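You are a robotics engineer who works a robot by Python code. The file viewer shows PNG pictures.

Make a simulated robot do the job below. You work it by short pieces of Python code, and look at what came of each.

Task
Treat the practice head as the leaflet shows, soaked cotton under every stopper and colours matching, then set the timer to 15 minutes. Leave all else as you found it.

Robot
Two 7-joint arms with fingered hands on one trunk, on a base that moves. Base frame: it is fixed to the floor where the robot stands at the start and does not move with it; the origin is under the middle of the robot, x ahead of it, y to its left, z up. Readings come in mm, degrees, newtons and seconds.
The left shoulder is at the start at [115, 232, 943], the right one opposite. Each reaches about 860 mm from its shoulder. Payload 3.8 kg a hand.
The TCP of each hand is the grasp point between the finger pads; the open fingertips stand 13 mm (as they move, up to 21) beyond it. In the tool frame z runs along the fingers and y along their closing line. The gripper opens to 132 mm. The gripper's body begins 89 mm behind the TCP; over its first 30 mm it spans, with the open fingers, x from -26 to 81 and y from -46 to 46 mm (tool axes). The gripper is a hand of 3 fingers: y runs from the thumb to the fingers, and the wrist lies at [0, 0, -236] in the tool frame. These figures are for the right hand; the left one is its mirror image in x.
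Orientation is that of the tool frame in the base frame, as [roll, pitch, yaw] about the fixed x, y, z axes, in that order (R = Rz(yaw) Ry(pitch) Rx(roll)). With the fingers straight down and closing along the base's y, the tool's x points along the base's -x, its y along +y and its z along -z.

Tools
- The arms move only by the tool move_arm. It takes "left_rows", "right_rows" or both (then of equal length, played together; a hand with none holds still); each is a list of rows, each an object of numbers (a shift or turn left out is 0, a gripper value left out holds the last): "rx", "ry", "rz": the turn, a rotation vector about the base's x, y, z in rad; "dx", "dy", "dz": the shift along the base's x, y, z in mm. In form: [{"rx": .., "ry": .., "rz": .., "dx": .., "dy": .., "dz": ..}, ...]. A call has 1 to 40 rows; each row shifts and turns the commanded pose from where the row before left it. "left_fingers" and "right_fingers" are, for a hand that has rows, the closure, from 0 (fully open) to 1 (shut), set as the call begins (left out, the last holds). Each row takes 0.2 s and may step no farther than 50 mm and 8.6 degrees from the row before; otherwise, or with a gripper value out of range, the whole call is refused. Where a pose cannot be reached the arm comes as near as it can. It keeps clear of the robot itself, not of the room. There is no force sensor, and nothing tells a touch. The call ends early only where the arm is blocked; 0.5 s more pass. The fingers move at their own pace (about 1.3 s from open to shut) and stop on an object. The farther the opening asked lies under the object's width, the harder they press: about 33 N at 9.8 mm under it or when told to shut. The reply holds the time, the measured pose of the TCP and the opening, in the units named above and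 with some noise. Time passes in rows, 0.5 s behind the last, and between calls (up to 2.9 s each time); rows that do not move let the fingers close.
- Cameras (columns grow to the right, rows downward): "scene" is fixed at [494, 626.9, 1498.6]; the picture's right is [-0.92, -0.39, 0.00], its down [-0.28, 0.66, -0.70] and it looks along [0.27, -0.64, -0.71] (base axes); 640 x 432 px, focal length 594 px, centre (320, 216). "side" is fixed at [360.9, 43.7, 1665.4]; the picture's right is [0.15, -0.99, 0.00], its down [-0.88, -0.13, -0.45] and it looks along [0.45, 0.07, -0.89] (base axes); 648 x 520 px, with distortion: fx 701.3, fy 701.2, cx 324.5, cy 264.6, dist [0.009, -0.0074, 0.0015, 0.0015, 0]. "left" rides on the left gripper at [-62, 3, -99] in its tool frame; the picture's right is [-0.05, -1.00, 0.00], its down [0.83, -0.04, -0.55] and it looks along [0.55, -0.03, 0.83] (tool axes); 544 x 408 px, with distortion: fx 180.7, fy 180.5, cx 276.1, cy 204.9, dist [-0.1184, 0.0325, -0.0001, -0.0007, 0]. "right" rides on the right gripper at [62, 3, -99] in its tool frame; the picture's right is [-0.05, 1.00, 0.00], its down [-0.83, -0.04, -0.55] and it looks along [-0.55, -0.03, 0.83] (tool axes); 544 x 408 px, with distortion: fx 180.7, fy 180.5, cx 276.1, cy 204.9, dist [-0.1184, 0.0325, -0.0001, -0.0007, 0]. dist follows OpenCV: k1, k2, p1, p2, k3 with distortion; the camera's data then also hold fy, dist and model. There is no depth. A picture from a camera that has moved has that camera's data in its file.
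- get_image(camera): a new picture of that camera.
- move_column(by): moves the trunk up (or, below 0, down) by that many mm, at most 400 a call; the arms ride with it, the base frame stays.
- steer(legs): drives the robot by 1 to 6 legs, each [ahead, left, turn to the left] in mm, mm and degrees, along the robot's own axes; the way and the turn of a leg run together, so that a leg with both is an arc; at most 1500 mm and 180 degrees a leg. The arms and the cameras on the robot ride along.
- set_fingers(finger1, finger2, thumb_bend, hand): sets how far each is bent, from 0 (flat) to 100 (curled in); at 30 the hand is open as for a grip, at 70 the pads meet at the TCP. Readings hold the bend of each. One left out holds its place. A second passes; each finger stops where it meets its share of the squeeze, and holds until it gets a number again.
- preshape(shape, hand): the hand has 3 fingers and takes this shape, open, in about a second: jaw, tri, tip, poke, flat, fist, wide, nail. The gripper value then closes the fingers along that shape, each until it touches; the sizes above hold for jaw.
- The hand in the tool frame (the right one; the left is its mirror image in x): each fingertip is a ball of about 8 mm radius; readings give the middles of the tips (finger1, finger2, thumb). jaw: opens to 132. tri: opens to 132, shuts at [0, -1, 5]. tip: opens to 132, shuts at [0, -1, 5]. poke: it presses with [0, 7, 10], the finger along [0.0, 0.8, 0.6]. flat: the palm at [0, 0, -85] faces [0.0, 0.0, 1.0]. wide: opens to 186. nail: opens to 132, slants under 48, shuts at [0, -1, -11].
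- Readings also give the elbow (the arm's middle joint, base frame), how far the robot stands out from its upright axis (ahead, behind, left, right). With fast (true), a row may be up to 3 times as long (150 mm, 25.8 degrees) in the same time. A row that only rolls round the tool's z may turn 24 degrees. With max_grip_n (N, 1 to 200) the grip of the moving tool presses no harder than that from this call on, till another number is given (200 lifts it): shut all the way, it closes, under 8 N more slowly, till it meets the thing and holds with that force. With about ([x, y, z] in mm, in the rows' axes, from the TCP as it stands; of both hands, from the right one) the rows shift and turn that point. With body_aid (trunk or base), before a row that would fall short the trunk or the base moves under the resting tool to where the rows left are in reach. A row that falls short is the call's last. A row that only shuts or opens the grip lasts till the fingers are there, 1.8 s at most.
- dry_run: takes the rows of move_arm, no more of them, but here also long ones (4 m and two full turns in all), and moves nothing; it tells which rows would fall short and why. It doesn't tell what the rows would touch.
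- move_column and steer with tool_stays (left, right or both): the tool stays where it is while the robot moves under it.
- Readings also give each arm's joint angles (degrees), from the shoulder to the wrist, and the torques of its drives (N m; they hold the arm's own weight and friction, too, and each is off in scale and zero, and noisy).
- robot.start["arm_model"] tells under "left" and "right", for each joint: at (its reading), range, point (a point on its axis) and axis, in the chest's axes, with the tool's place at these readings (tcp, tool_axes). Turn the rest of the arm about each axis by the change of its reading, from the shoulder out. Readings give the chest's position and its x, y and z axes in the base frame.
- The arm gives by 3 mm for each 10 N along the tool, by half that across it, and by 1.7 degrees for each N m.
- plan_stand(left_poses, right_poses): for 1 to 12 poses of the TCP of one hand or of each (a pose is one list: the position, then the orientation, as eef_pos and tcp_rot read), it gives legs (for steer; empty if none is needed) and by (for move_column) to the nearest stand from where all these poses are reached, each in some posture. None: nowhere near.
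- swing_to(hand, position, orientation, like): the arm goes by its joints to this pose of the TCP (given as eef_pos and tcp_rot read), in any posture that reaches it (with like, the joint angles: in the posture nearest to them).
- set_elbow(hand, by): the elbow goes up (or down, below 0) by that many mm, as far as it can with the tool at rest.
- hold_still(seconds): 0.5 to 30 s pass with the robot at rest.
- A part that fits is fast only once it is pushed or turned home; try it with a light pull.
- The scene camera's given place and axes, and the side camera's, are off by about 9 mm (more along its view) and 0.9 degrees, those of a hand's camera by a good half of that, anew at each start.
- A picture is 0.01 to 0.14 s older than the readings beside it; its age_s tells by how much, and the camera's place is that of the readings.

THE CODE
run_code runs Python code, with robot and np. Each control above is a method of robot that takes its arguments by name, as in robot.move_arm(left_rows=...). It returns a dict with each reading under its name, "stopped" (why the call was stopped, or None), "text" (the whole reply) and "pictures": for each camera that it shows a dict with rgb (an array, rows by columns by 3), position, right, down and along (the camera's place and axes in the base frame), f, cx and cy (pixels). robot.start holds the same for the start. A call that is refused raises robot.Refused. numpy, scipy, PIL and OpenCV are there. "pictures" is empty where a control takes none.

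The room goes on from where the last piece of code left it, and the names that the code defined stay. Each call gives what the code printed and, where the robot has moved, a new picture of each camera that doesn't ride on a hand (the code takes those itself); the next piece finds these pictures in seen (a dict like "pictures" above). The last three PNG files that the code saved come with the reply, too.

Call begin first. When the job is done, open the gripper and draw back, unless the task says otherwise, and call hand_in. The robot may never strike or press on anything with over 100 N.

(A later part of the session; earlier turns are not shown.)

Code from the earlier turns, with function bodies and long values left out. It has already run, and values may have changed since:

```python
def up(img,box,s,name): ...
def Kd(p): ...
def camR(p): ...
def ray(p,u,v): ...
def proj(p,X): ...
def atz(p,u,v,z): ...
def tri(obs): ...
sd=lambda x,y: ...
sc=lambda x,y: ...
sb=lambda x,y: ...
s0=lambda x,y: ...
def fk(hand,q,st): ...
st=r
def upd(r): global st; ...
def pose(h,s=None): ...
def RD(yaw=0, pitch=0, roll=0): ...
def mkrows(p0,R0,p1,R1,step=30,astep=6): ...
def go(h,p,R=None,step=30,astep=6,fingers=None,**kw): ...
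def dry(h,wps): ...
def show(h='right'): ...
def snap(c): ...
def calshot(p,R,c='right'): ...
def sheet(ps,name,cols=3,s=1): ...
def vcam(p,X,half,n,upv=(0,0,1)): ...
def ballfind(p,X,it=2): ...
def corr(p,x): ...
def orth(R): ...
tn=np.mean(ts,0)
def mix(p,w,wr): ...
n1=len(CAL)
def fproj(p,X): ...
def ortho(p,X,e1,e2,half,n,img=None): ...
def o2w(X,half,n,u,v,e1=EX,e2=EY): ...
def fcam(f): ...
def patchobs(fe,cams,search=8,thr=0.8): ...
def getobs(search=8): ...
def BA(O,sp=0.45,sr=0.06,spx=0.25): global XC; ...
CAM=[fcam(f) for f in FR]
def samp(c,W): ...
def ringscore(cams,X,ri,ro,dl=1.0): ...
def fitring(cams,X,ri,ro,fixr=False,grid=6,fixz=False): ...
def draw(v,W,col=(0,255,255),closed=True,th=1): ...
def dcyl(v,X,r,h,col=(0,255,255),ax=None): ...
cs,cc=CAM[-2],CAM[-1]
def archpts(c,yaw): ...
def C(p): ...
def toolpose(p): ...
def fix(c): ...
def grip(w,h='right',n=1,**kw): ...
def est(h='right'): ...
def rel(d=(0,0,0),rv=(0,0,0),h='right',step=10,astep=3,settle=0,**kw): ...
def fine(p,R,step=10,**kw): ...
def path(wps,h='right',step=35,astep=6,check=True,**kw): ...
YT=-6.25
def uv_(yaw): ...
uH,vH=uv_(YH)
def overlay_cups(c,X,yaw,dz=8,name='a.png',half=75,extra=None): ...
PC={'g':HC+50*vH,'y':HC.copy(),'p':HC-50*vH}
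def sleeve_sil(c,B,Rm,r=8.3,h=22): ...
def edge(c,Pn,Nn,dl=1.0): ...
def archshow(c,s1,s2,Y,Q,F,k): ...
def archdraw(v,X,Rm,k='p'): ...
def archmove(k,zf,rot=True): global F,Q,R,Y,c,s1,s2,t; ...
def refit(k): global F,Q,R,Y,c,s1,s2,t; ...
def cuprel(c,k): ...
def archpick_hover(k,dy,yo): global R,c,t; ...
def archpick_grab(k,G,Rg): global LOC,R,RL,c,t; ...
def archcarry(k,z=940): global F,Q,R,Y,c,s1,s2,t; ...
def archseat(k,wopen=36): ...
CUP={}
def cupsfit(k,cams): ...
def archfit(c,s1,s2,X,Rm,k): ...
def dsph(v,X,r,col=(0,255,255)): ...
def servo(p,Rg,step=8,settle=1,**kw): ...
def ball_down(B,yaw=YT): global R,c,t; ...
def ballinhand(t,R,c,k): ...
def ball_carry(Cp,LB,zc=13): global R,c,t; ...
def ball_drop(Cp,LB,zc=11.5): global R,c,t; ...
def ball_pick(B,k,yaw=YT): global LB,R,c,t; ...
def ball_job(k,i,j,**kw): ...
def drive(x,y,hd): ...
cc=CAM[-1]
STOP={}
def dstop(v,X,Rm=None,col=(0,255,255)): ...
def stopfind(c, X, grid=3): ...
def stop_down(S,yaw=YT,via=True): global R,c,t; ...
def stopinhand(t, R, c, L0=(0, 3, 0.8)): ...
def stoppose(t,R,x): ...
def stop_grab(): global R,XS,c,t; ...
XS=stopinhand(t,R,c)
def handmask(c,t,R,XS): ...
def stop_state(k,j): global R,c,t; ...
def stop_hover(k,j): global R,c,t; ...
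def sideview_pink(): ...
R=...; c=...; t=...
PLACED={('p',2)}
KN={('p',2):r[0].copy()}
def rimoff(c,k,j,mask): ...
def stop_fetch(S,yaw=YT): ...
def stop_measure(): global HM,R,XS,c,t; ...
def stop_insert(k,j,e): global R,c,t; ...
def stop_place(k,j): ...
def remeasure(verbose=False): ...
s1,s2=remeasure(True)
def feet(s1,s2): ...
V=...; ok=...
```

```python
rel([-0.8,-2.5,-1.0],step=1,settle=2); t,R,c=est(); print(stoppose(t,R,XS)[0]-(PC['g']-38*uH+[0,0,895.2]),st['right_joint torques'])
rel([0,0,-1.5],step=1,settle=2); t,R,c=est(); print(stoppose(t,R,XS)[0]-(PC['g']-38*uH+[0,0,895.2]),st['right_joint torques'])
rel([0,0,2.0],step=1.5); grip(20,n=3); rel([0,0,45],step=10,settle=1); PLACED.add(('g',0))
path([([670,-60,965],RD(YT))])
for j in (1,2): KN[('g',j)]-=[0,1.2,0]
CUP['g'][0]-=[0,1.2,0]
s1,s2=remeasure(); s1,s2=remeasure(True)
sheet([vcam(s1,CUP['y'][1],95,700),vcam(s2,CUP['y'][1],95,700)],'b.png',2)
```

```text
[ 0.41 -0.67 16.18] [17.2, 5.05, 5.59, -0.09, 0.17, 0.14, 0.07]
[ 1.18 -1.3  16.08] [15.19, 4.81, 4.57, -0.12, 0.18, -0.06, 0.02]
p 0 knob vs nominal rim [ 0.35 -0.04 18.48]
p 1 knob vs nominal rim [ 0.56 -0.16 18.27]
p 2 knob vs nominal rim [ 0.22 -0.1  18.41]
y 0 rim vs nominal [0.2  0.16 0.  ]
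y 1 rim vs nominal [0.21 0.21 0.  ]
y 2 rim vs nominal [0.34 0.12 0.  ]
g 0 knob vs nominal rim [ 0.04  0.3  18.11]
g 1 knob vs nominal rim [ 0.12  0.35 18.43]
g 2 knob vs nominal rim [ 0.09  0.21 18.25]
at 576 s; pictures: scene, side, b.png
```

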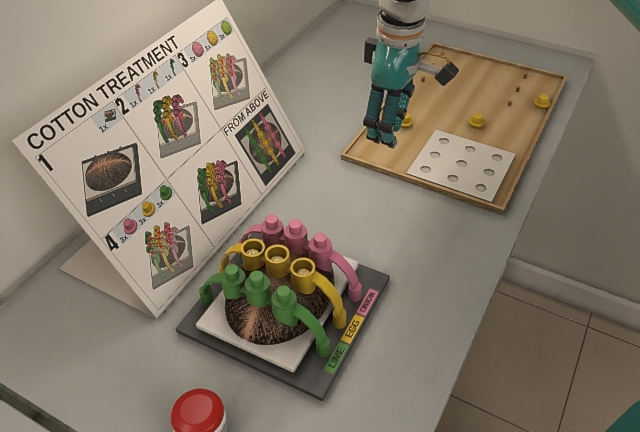

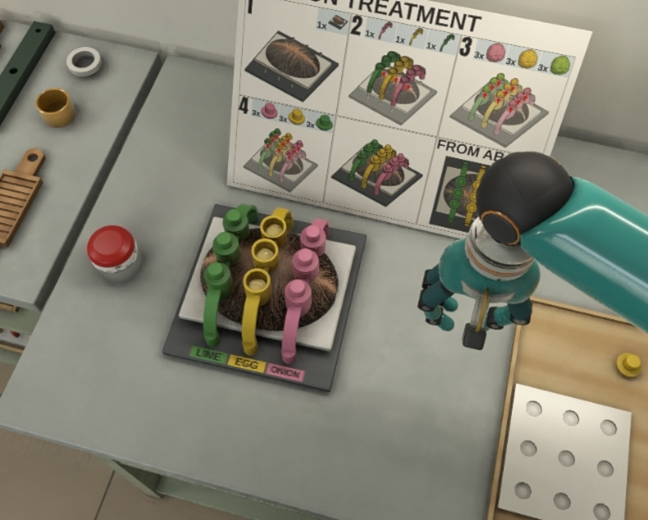

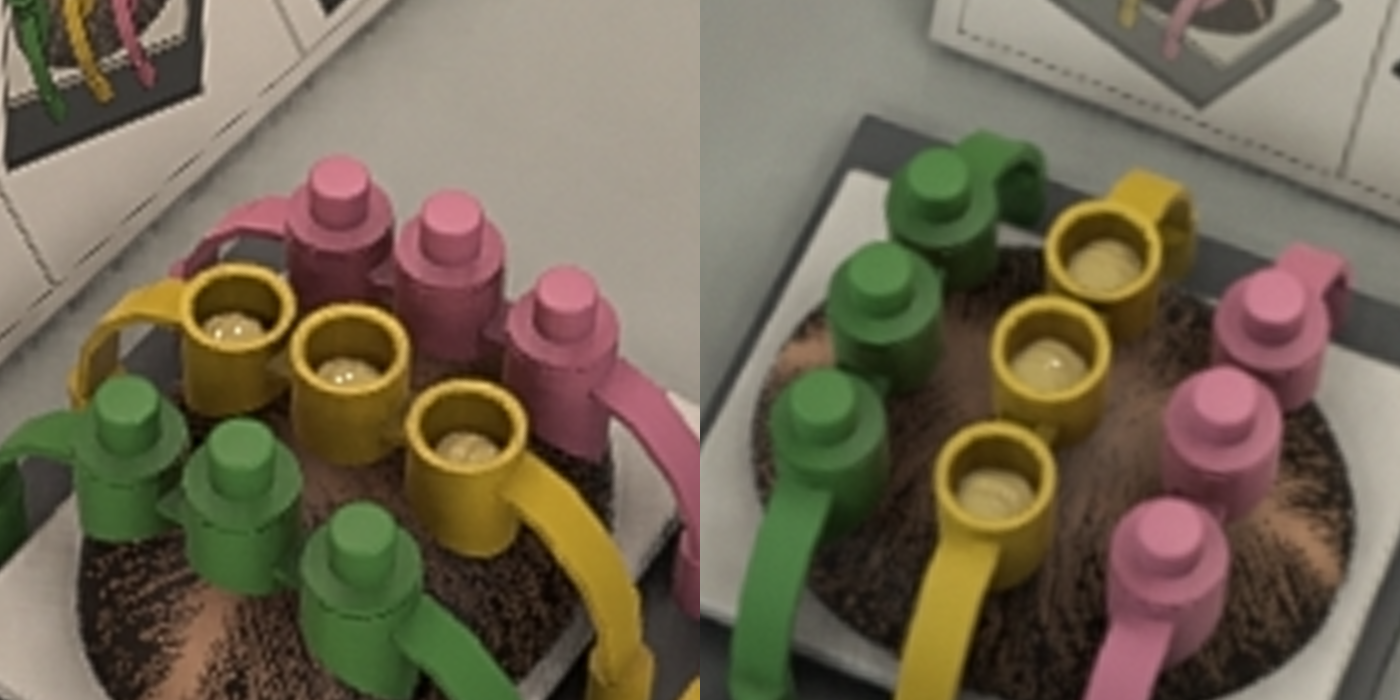

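```python
ok,V=stop_fetch(STOP['y'][0])
if ok: ok,v=stop_place('y',2); V+=v
sheet(V,'a.png',4,0.8)
```

```text
find [0.72 0.66 0.  ] err [ 0.52 -0.18  0.74] [ 0.08 -0.26  0.04]
closed 10.1 [[12.1, 13.0, 4.7], [-11.7, 12.3, 4.8], [-0.1, -11.8, 4.8]]
10.1
stopper in hand [ 0.12  4.13  0.15  1.1  -1.88] -14.8
stopper in hand [ 0.3   4.17  0.23 -1.01  1.11] -20.9
cups [[  0.2    0.17 903.8 ]
 [  0.21   0.2  910.7 ]
 [  0.35   0.12 903.8 ]] {}
rimoff [0.37 0.66 0.  ] 218 plug-rim [-0.35 -1.18 18.58] tilt [ 0.41 -0.31]
rimoff [-0.27  0.22  0.  ] 192 plug-rim [-1.13  0.51  8.63] tilt [ 0.63 -0.81]
rimoff [-0.17  0.18  0.  ] 190 plug-rim [ 0.48 -0.84  2.46] tilt [ 0.53 -0.32]
rimoff [-0.05 -0.52  0.  ] 191 plug-rim [0.18 0.1  2.51] tilt [ 0.52 -0.34]
rimoff [ 0.15 -0.11  0.  ] 182 plug-rim [-0.02  0.9  -2.34] tilt [ 0.52 -0.32]
rimoff [0.12 1.02 0.  ] 177 plug-rim [-0.2   0.93 -5.32] tilt [ 0.5  -0.38]
  torques [16.78, 4.73, 4.62, -0.09, 0.16, 0.2, 0.04] w 9.8
stopper in hand [ 0.18  3.66 -0.58  0.69 -3.64] -12.4
knob height in hand 17.98582411434836
at 599 s; pictures: scene, side, a.png
```

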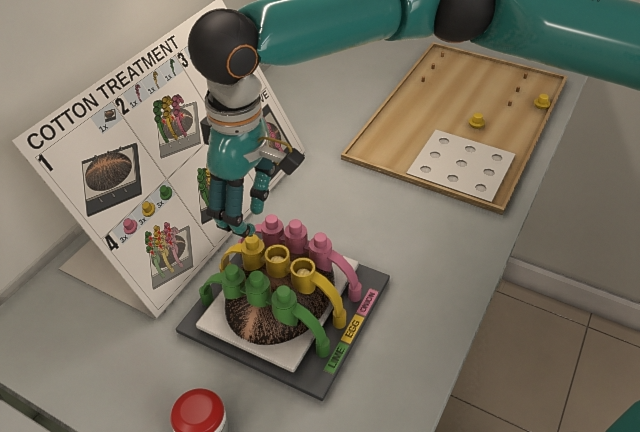

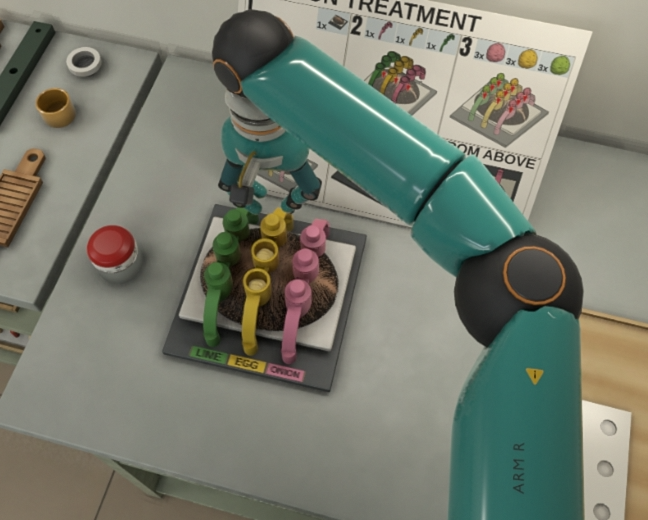

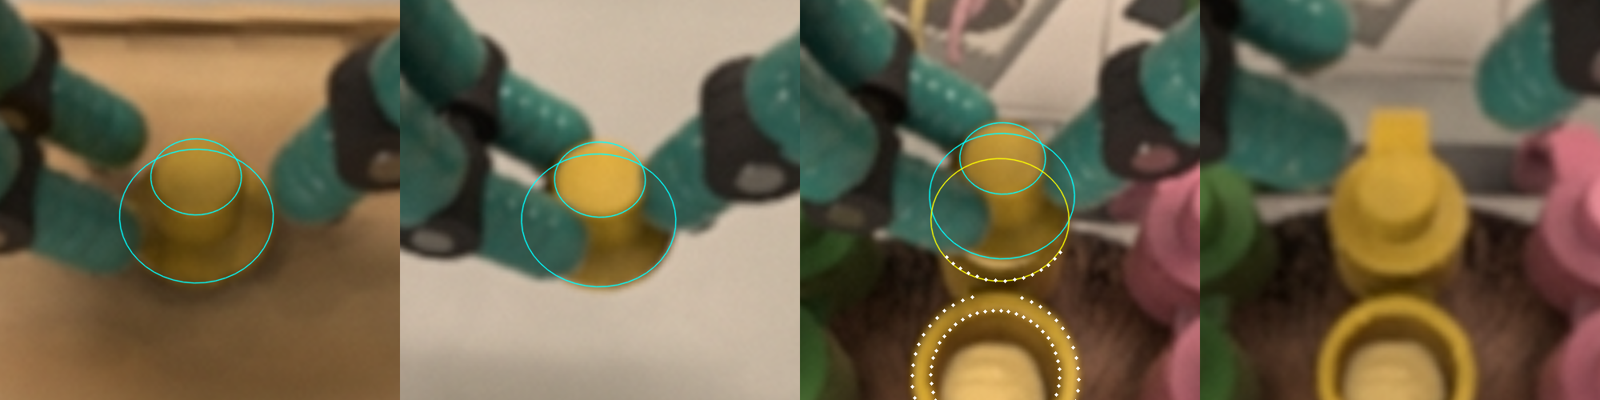

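```python
V=[]
for i,j in ((1,1),(2,0)):
    ok,v=stop_fetch(STOP['y'][i]); V+=v
    if ok: ok,v=stop_place('y',j); V+=v
    if not ok: break
if ok:
    path([([670,-60,970],RD(YT))]); s1,s2=remeasure(True)
    sheet([vcam(s1,CUP['y'][1]-[0,0,20],120,800),vcam(s2,CUP['y'][1]-[0,0,20],120,800)],'b.png',2)
sheet(V,'a.png',4,0.8)
```

```text
find [1.75 0.36 0.  ] err [-0.39 -0.49  0.34] [-0.13  0.2  -0.04]
closed 8.3 [[12.1, 13.0, 5.0], [-12.5, 11.3, 6.1], [-0.4, -13.7, 4.7]]
7.6
stopper in hand [ 0.02  3.51 -0.42  0.82 -2.35] -15.8
stopper in hand [ 0.19  3.64 -0.14 -1.43  0.74] -20.9
cups [[  0.2    0.23 903.8 ]
 [  0.14   0.26 910.7 ]
 [  0.35   0.12 903.8 ]] {('y', 2): array([-0.4,  0.3, 18.5])}
rimoff [ 0.17 -0.06  0.  ] 157 plug-rim [ 0.74  1.47 16.94] tilt [ 0.58 -0.86]
rimoff [1.   0.32 0.  ] 157 plug-rim [-0.09 -0.6   8.57] tilt [ 0.06 -1.06]
rimoff [-0.84  0.54  0.  ] 147 plug-rim [-0.4  -0.14  3.18] tilt [ 0.38 -0.33]
rimoff [-0.71 -1.14  0.  ] 136 plug-rim [-0.84  0.57 -2.13] tilt [ 0.28 -0.43]
rimoff [-0.16 -0.71  0.  ] 136 plug-rim [ 0.36  0.5  -5.74] tilt [ 0.24 -0.65]
  torques [14.62, 5.45, 4.19, -0.26, -0.05, -0.01, 0.05] w 8.0
stopper in hand [ 0.19  3.59 -0.54 -2.25 -0.3 ] -13.8
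knob height in hand 17.159075314323445
find [0.02 0.74 0.  ] err [ 1.13 -0.36 -0.76] [ 0.18 -0.47  0.08]
closed 10.9 [[12.4, 13.8, 4.8], [-11.5, 12.7, 5.6], [0.4, -11.9, 4.1]]
10.4
stopper in hand [ 0.18  4.48 -0.37  2.83 -3.16] -15.2
stopper in hand [ 0.38  3.78 -0.25 -0.78  0.68] -20.6
cups [[ -0.2    0.03 903.8 ]
 [  0.14   0.26 910.7 ]
 [  0.35   0.12 903.8 ]] {('y', 2): array([-0.6, -0. , 18.4]), ('y', 1): array([-0.4, -0.1, 18.4])}
rimoff [-0.38 -1.07  0.  ] 203 plug-rim [-0.99 -0.4  16.6 ] tilt [ 0.73 -0.56]
rimoff [-0.04 -0.15  0.  ] 190 plug-rim [-0.49  1.47  8.94] tilt [ 0.06 -0.43]
rimoff [ 0.05 -0.96  0.  ] 177 plug-rim [ 0.26 -1.05  2.79] tilt [ 0.07 -0.28]
rimoff [ 0.19 -0.33  0.  ] 176 plug-rim [-0.4  -0.2   2.96] tilt [ 0.06 -0.29]
rimoff [-1.51 -0.32  0.  ] 138 plug-rim [ 1.17  0.58 -4.41] tilt [ 0.12 -0.38]
rimoff [ 0.74 -0.45  0.  ] 141 plug-rim [ 0.08  0.74 -4.7 ] tilt [-0.05 -0.57]
  torques [14.69, 5.33, 4.69, -0.25, 0.07, -0.06, 0.03] w 9.0
stopper in hand [ 0.28  3.38 -0.51  1.45 -2.68] -13.4
knob height in hand 18.052543394418535
p 0 knob vs nominal rim [ 0.37 -0.03 18.48]
p 1 knob vs nominal rim [ 0.62 -0.19 18.18]
p 2 knob vs nominal rim [ 0.28 -0.13 18.37]
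y 0 knob vs nominal rim [-0.54 -0.18 18.48]
y 1 knob vs nominal rim [-0.5  -0.17 18.42]
y 2 knob vs nominal rim [-0.71 -0.25 18.48]
g 0 knob vs nominal rim [ 0.02  0.31 18.13]
g 1 knob vs nominal rim [ 0.13  0.37 18.41]
g 2 knob vs nominal rim [ 0.01  0.26 18.31]
at 651 s; pictures: scene, side, b.png, a.png
```

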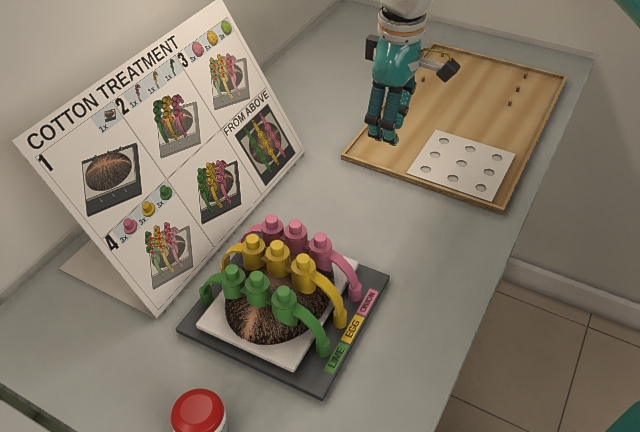

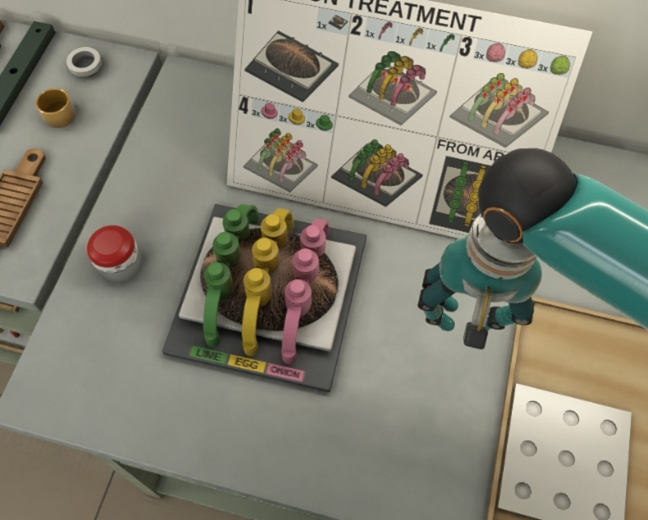

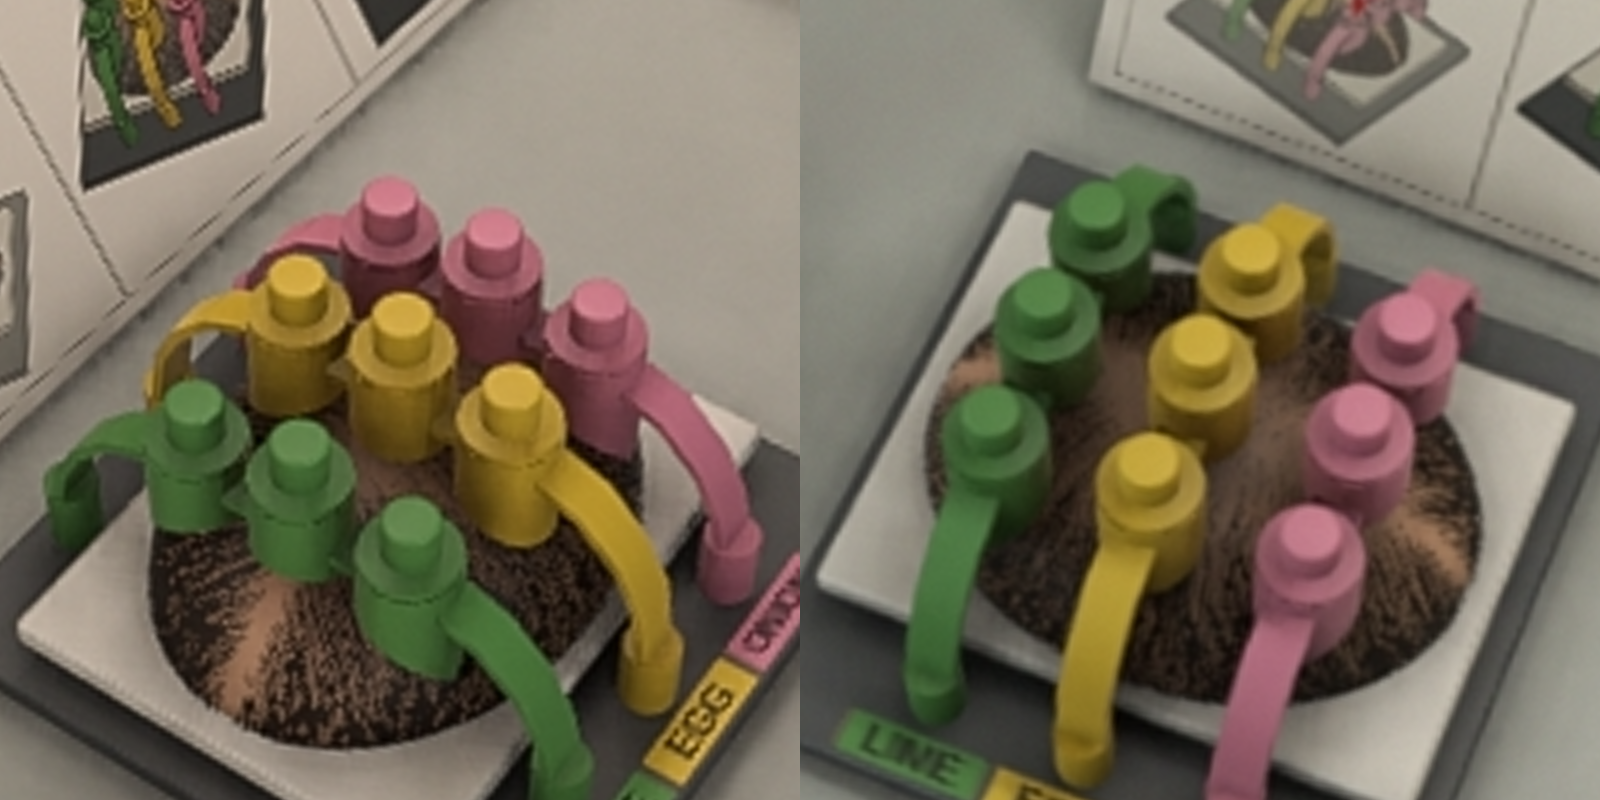

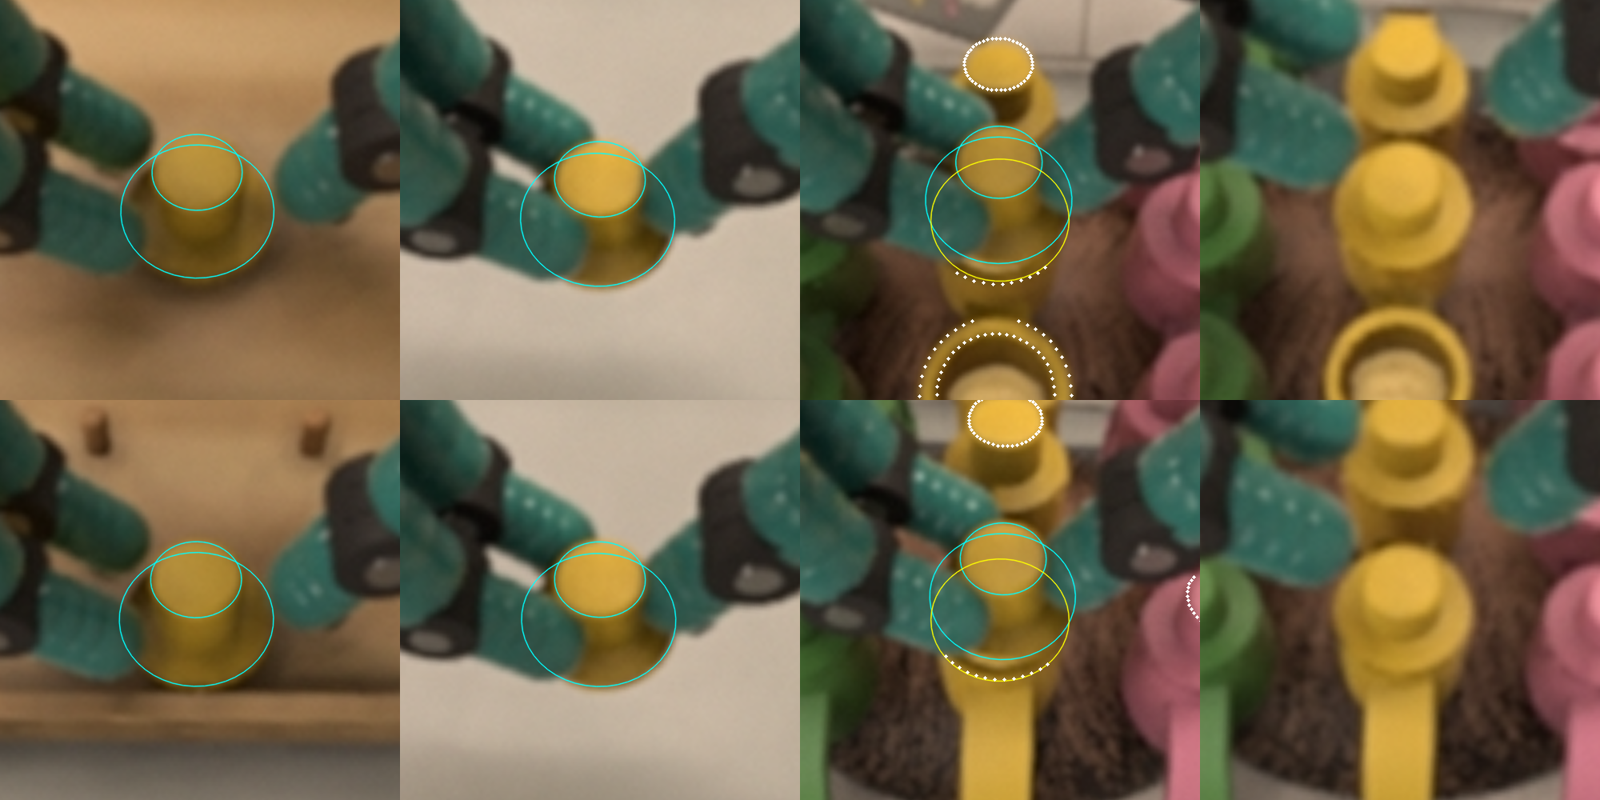

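```python
show('left'); pl=snap('left'); up(pl['rgb'],(0,0,544,408),2.5,'a.png')
q=CAM[n1+2]; up(q['rgb'],(0,0,544,408),2.5,'b.png')
TM=tri([(cs,)+sd(150,207)[1:],(cc,)+sc(182,995)[1:]])[0]; print(TM)
sheet([vcam(q,TM-[0,0,25],55,500) for q in (CAM[n1+2],CAM[n1+4],CAM[n1+5],cs)],'c.png',4,0.8)
```

```text
left [241.4, 621.4, 940.1] [180.0, 0.1, -161.8] w 131.9 q [157.8, 146.7, -124.9, 139.9, -89.4, 108.1, -61.8] elb [-43.8, 640.3, 1083.3] base [140.8, 137.4, 18.1] t 651.4
[749.32 387.4  864.81]
at 651 s; pictures: a.png, b.png, c.png
```

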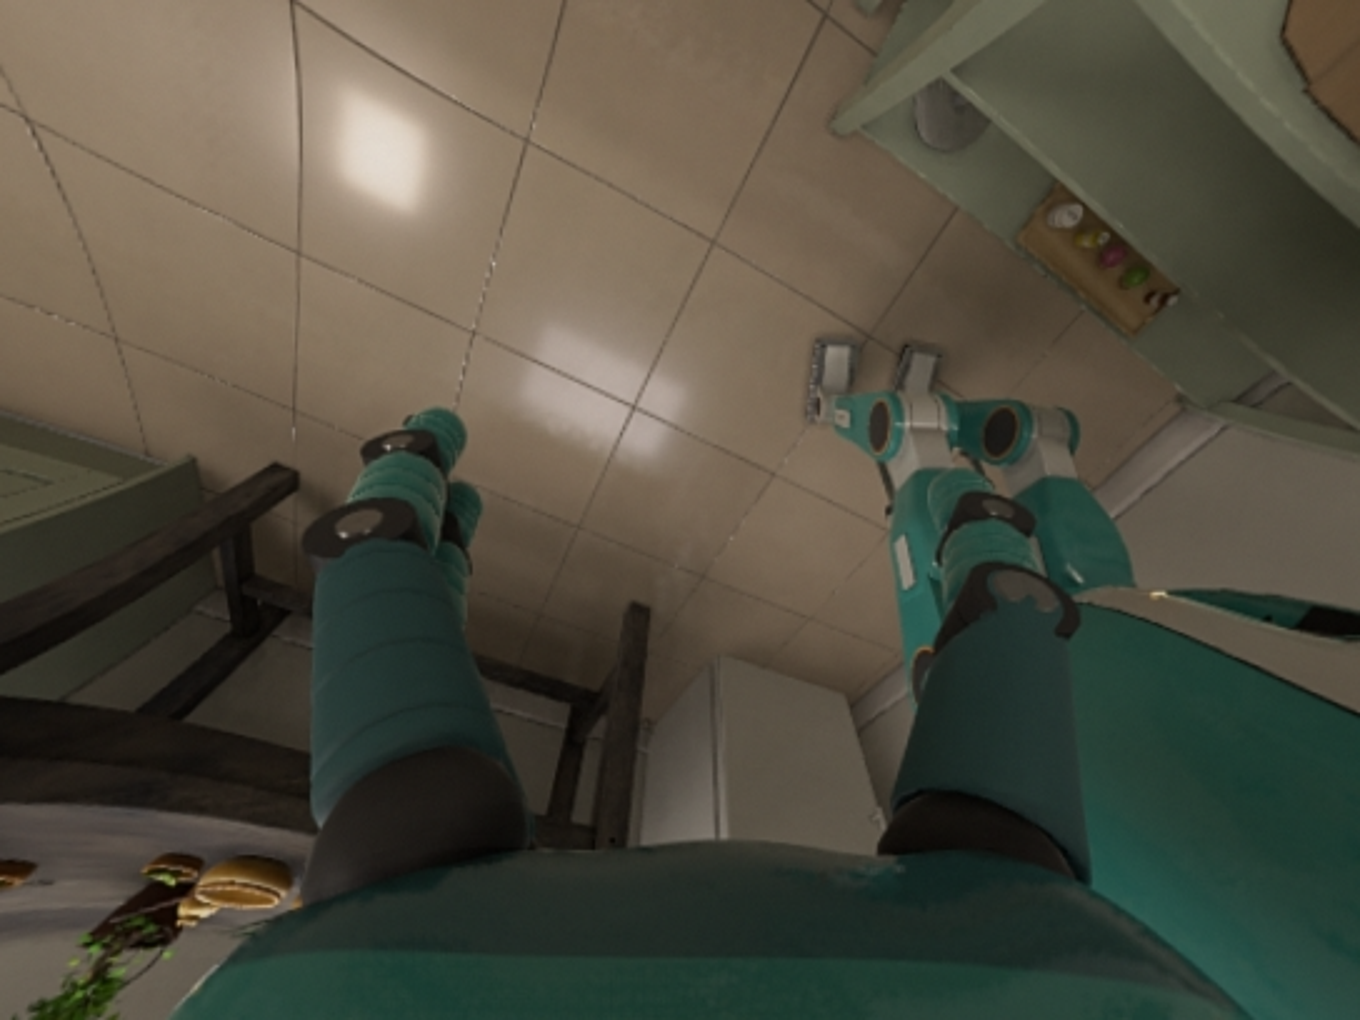

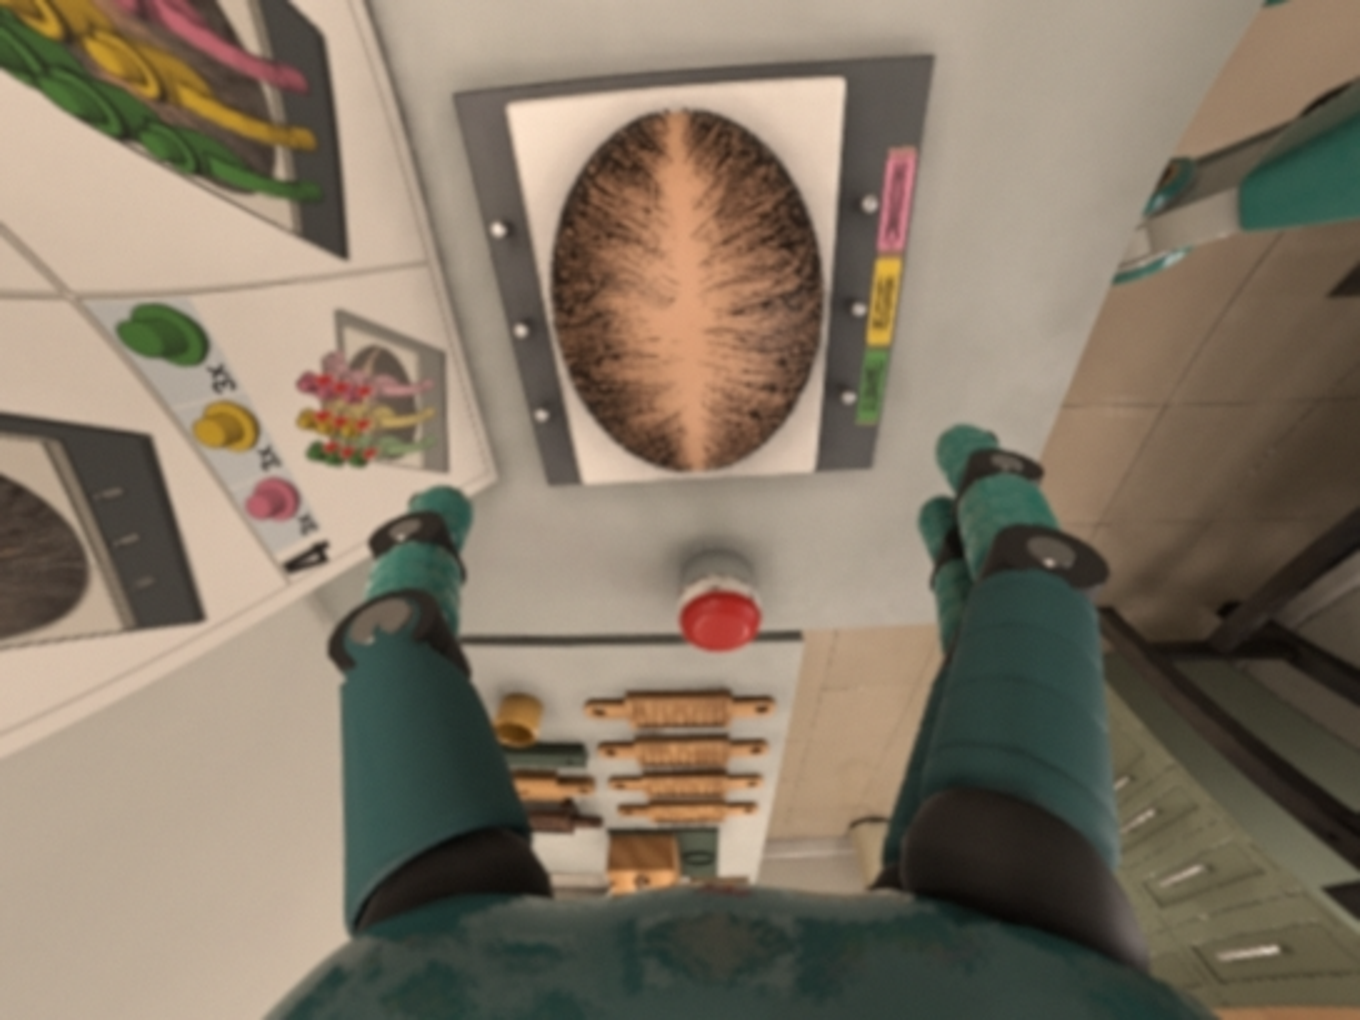

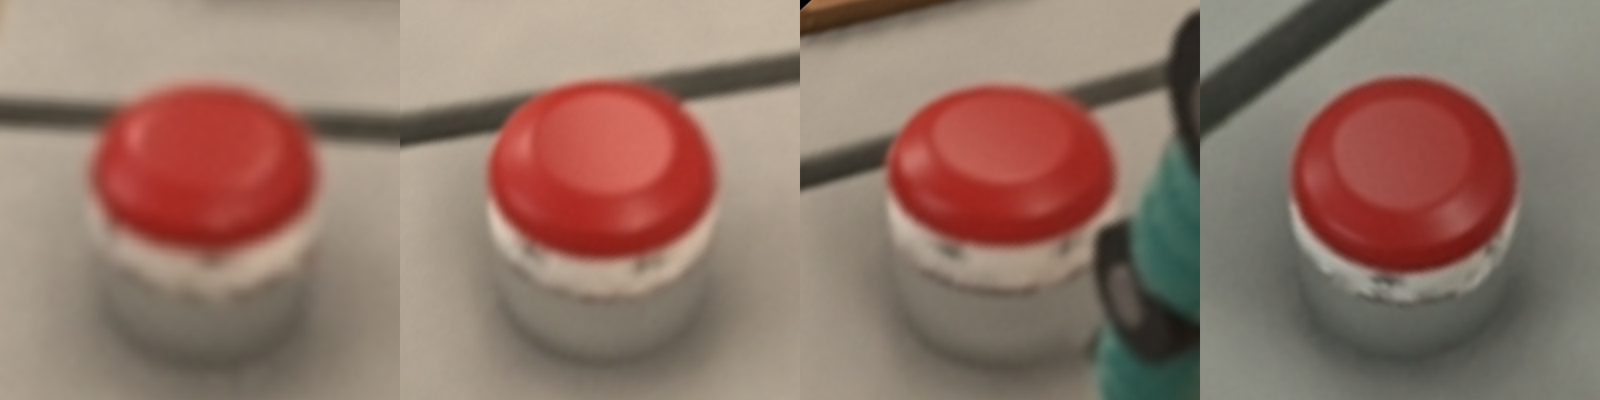

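```python
path([([570,-70,1010],RD(0))]); grip(132)
drive(200,390,0); show('left')
TC=np.array([749.3,387.4,0])
TV=[]
for p,Rr in [([650,385,930],RD(0,-25)),([680,385,850],RD(0,-50))]:
    print(dry('right',[(p,Rr)]))
```

```text
right [545.3, 65.7, 1008.5] [-179.9, -0.2, 161.9] w 130.8 q [101.1, 107.0, -64.4, 131.4, 112.3, -90.7, -21.9] elb [333.8, -144.6, 1232.0] base [202.5, 394.9, 0.1] t 657.6
left [444.0, 822.9, 940.9] [180.0, -0.1, -179.6] w 131.9 q [157.8, 146.7, -124.9, 139.9, -89.4, 108.1, -61.7] elb [181.4, 927.7, 1086.5] base [202.5, 394.9, 0.1] t 657.6
every row is in reach
right fingertips at the last pose, as now bent (base frame): [[641.0, 459.0, 920.0], [662.0, 459.0, 930.0], [651.0, 310.0, 926.0]]
every row is in reach
right fingertips at the last pose, as now bent (base frame): [[676.0, 459.0, 837.0], [691.0, 459.0, 856.0], [683.0, 310.0, 847.0]]
at 658 s; pictures: scene, side
```

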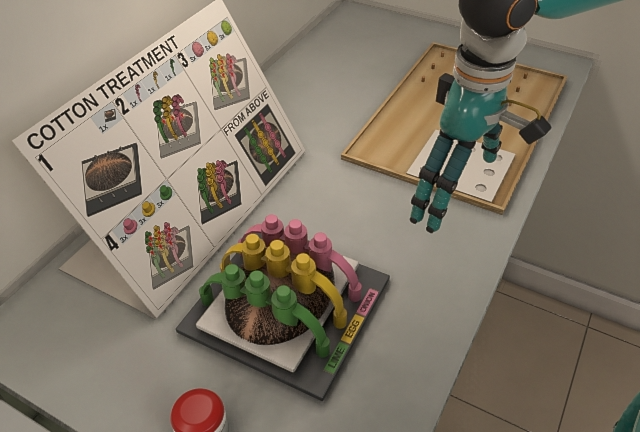

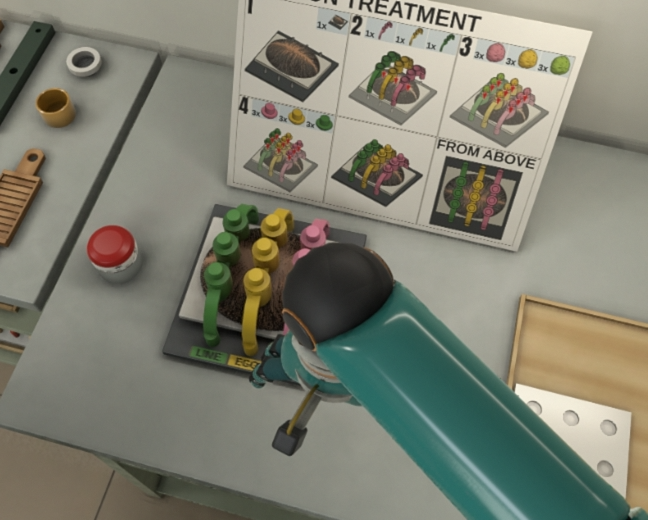

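```python
path([([620,300,1000],RD(0,-15)),([650,387,930],RD(0,-30))]); upd(robot.hold_still(seconds=0.5)); TV.append(est()[2])
path([([680,387,858],RD(0,-50))]); upd(robot.hold_still(seconds=0.5)); TV.append(est()[2]); show()
path([([725,387,852],RD(0,-50))],step=15); upd(robot.hold_still(seconds=0.5)); TV.append(est()[2]); show()
sheet([vcam(q,TC+[0,0,835],48,530) for q in TV],'a.png',3)
```

```text
right [678.4, 385.7, 859.7] [-179.8, 50.0, 180.0] w 130.8 q [103.8, 33.2, -96.2, 123.6, 30.4, -96.5, 30.3] elb [593.2, 121.4, 1109.4] base [202.5, 394.9, 0.1] t 662.7
right [726.5, 387.8, 851.3] [-179.8, 50.0, 180.0] w 130.8 q [103.4, 34.7, -95.8, 115.3, 29.8, -88.5, 25.0] elb [592.6, 109.3, 1113.4] base [202.5, 394.9, 0.1] t 664.4
at 664 s; pictures: scene, side, a.png
```

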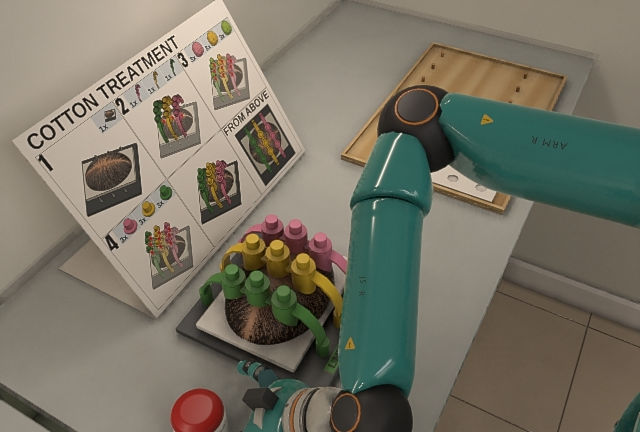

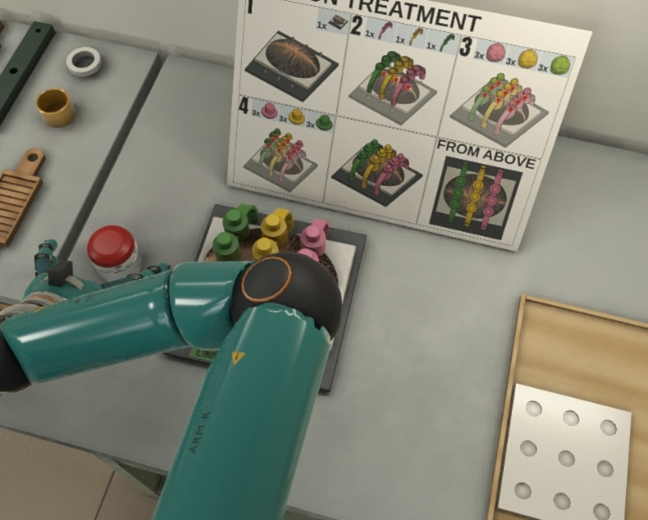

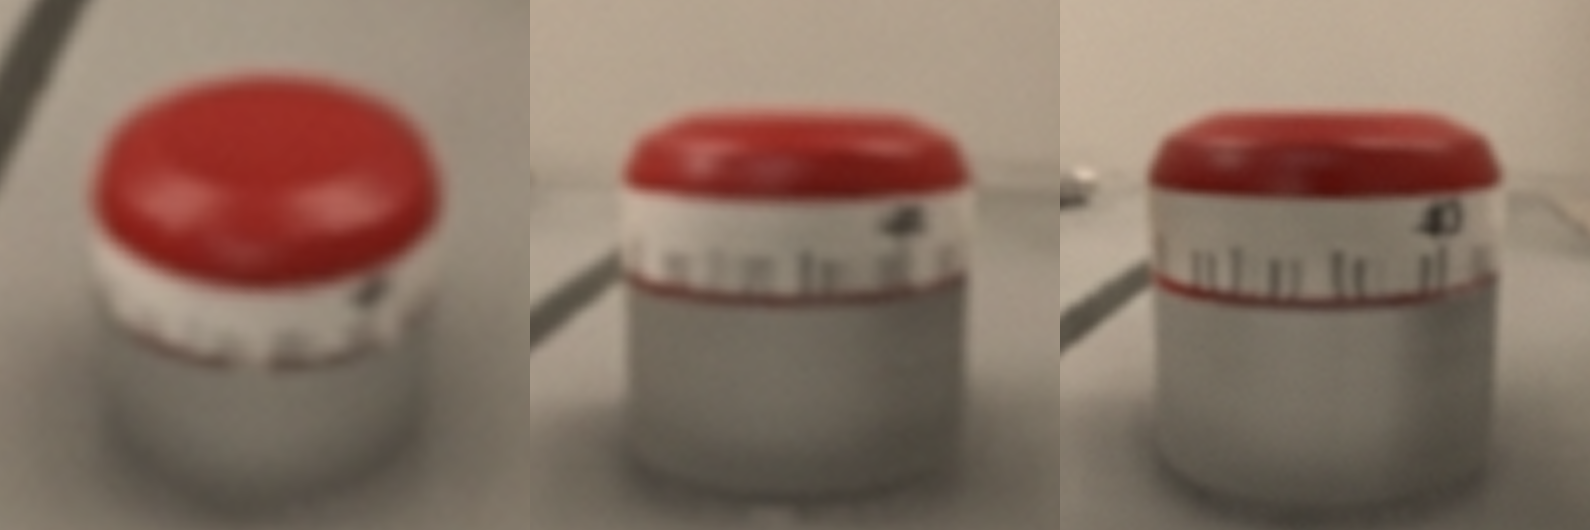

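```python
for n,(u,v) in {'wood tip':(37,152),'wood':(20,240),'cup':(55,110),'ring':(84,62),'table2 corner':(35,308)}.items(): print(n,atz(cs,u,v,810))
path([([690,387,900],RD(0,-45))],step=20)
for p,Rr in [([735,400,900],RD(-45,-40)),([749,400,895],RD(-90,-40))]:
    print(dry('right',[(p,Rr)]))
path([([735,400,900],RD(-45,-40))]); upd(robot.hold_still(seconds=0.5)); TV.append(est()[2]); show()
sheet([vcam(TV[-1],TC+[0,0,835],48,700)],'a.png',1); up(TV[-1]['rgb'],(0,0,544,408),2,'b.png')
```

```text
wood tip [906.31 556.01 810.  ]
wood [760.64 529.65 810.  ]
cup [985.54 555.07 810.  ]
ring [1085.1   540.72  810.  ]
table2 corner [666.04 475.12 810.  ]
every row is in reach
right fingertips at the last pose, as now bent (base frame): [[783.0, 457.0, 889.0], [796.0, 444.0, 904.0], [684.0, 346.0, 897.0]]
every row is in reach
right fingertips at the last pose, as now bent (base frame): [[823.0, 407.0, 884.0], [823.0, 388.0, 899.0], [674.0, 398.0, 892.0]]
right [734.1, 401.5, 901.9] [-179.7, 39.6, 135.6] w 130.8 q [116.1, 18.8, -90.4, 83.7, 68.7, -102.2, 43.6] elb [588.8, 222.5, 1157.0] base [202.5, 394.9, 0.1] t 668.2
at 668 s; pictures: scene, side, a.png, b.png
```

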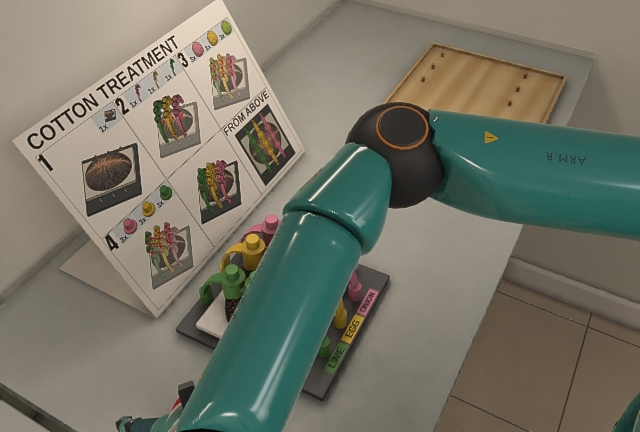

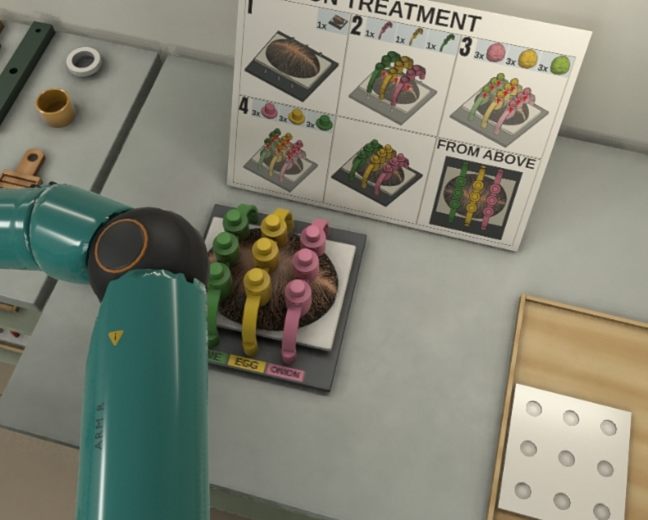

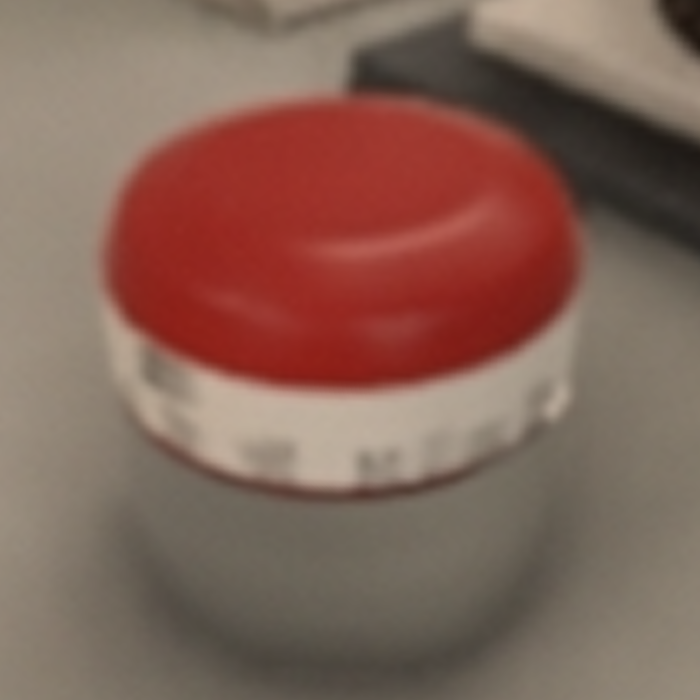

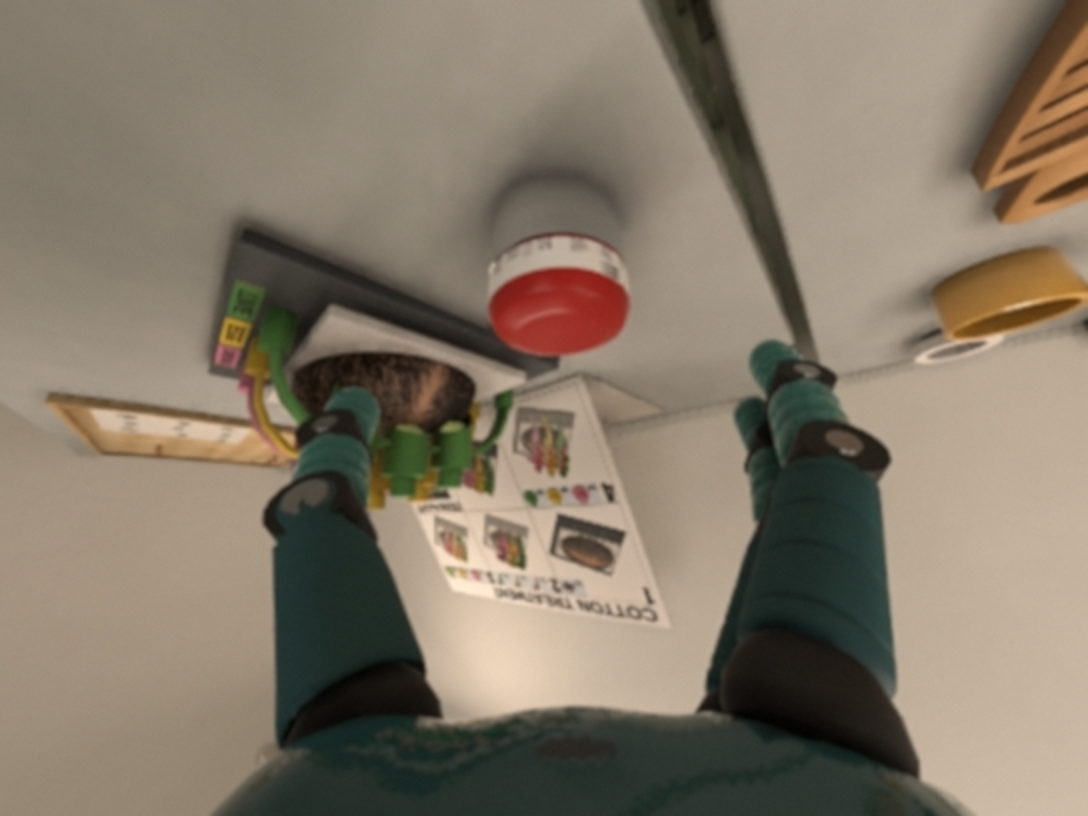

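```python
def tview(az,pitch,dist=95,z=None,do=True):
    # camera at azimuth az from the timer axis
    Rr=RD(az-180,pitch); off=Rr.apply(tn)
    cam=TC+np.array([np.cos(np.radians(az)),np.sin(np.radians(az)),0])*dist; cam[2]=z
    return cam-off,Rr
for az in (90,50,10,-30,-60,-90,-120):
    p,Rr=tview(az,-50,125,880); print(az,p,p+Rr.apply([0,0,-236]),dry('right',[(p+[0,0,50],Rr),(p,Rr)]))
```

```text
90 [745.32 396.03 864.29] [ 745.32  576.82 1015.99] right hand would fall short: row 1, 2 (row 1: joint 6 at its end (1 is at the shoulder); short by 2.0 mm and 5.0 degrees; the last pose is in reach with the trunk moved by -50.0 mm; with body_aid the robot looks for a place from which the rows are in reach)
right fingertips at the last pose, as now bent (base frame): [[820.0, 398.0, 850.0], [820.0, 383.0, 869.0], [671.0, 392.0, 860.0]]
50 [751.8  396.57 864.29] [ 868.01  535.06 1015.99] right hand would fall short: row 1, 2 (row 1: joint 6 at its end (1 is at the shoulder); short by 12.0 mm and 43.0 degrees; no clear posture reaches the last pose from here; it does with the base 71.0 mm ahead and 71.0 to the left and the trunk moved by -150.0; with body_aid the robot looks for a place from which the rows are in reach)
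right fingertips at the last pose, as now bent (base frame): [[811.0, 350.0, 850.0], [801.0, 339.0, 869.0], [693.0, 441.0, 860.0]]
10 [757.11 392.82 864.29] [ 935.15  424.21 1015.99] right hand would fall short: row 1, 2 (row 1: the arm is stretched; short by 18.0 mm and 82.0 degrees; no clear posture reaches the last pose from here; it does with the base 200.0 mm ahead and 0.0 to the left; with body_aid the robot looks for a place from which the rows are in reach)
right fingertips at the last pose, as now bent (base frame): [[774.0, 319.0, 850.0], [759.0, 317.0, 869.0], [742.0, 465.0, 860.0]]
-30 [758.77 386.53 864.29] [ 915.33  296.14 1015.99] right hand would fall short: row 1, 2 (row 1: the arm is stretched; short by 23.0 mm and 121.0 degrees; the last pose is in reach with the trunk moved by -200.0 mm; with body_aid the robot looks for a place from which the rows are in reach)
right fingertips at the last pose, as now bent (base frame): [[725.0, 319.0, 850.0], [712.0, 327.0, 869.0], [794.0, 451.0, 860.0]]
-60 [757.07 381.91 864.29] [ 847.46  225.35 1015.99] every row is in reach
right fingertips at the last pose, as now bent (base frame): [[695.0, 341.0, 850.0], [688.0, 354.0, 869.0], [821.0, 420.0, 860.0]]
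-90 [753.28 378.77 864.29] [ 753.28  197.98 1015.99] every row is in reach
right fingertips at the last pose, as now bent (base frame): [[680.0, 374.0, 850.0], [680.0, 389.0, 869.0], [829.0, 380.0, 860.0]]
-120 [748.43 377.93 864.29] [ 658.04  221.37 1015.99] every row is in reach
right fingertips at the last pose, as now bent (base frame): [[683.0, 411.0, 850.0], [691.0, 424.0, 869.0], [815.0, 341.0, 860.0]]
at 668 s; pictures: scene, side
```

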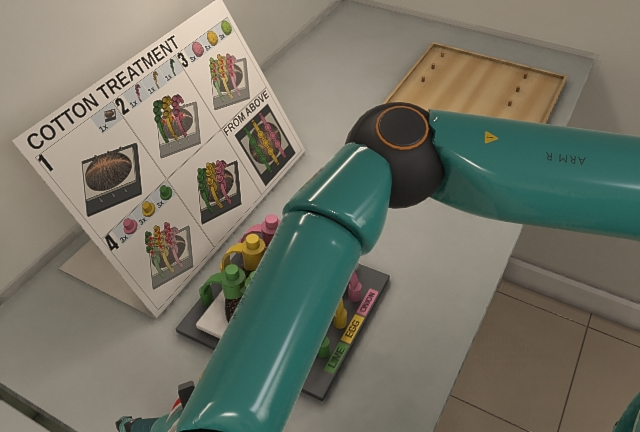

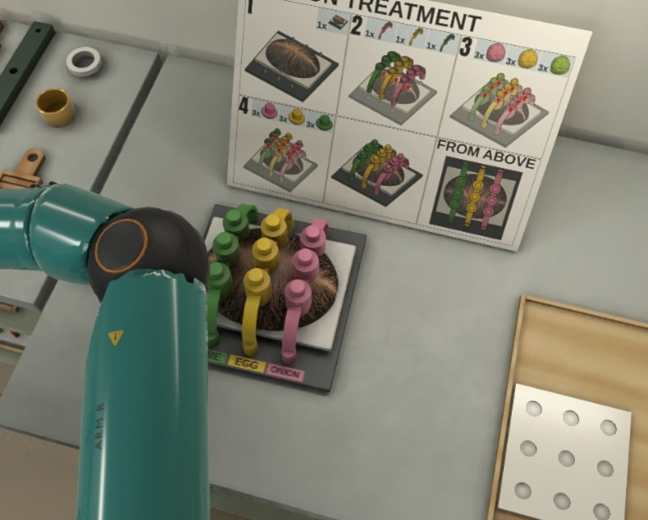

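```python
p,Rr=tview(90,-42,112,885); print(p,dry('right',[(p+[0,0,45],Rr),(p,Rr)]))
path([(p+[0,0,45],Rr),(p,Rr)],step=15); upd(robot.hold_still(seconds=0.5)); TV.append(est()[2]); show()
sheet([vcam(TV[-1],TC+[0,0,835],48,700)],'a.png',1); up(TV[-1]['rgb'],(0,0,544,408),2,'b.png')
```

```text
[745.32 386.35 853.25] every row is in reach
right fingertips at the last pose, as now bent (base frame): [[820.0, 390.0, 840.0], [820.0, 372.0, 856.0], [671.0, 383.0, 848.0]]
right [745.7, 386.0, 852.2] [179.9, 42.3, 89.7] w 130.8 q [111.8, -9.8, -104.9, 15.7, 88.1, -107.1, 46.0] elb [527.6, 350.1, 1086.7] base [202.5, 394.9, 0.1] t 671.3
at 671 s; pictures: scene, side, a.png, b.png
```

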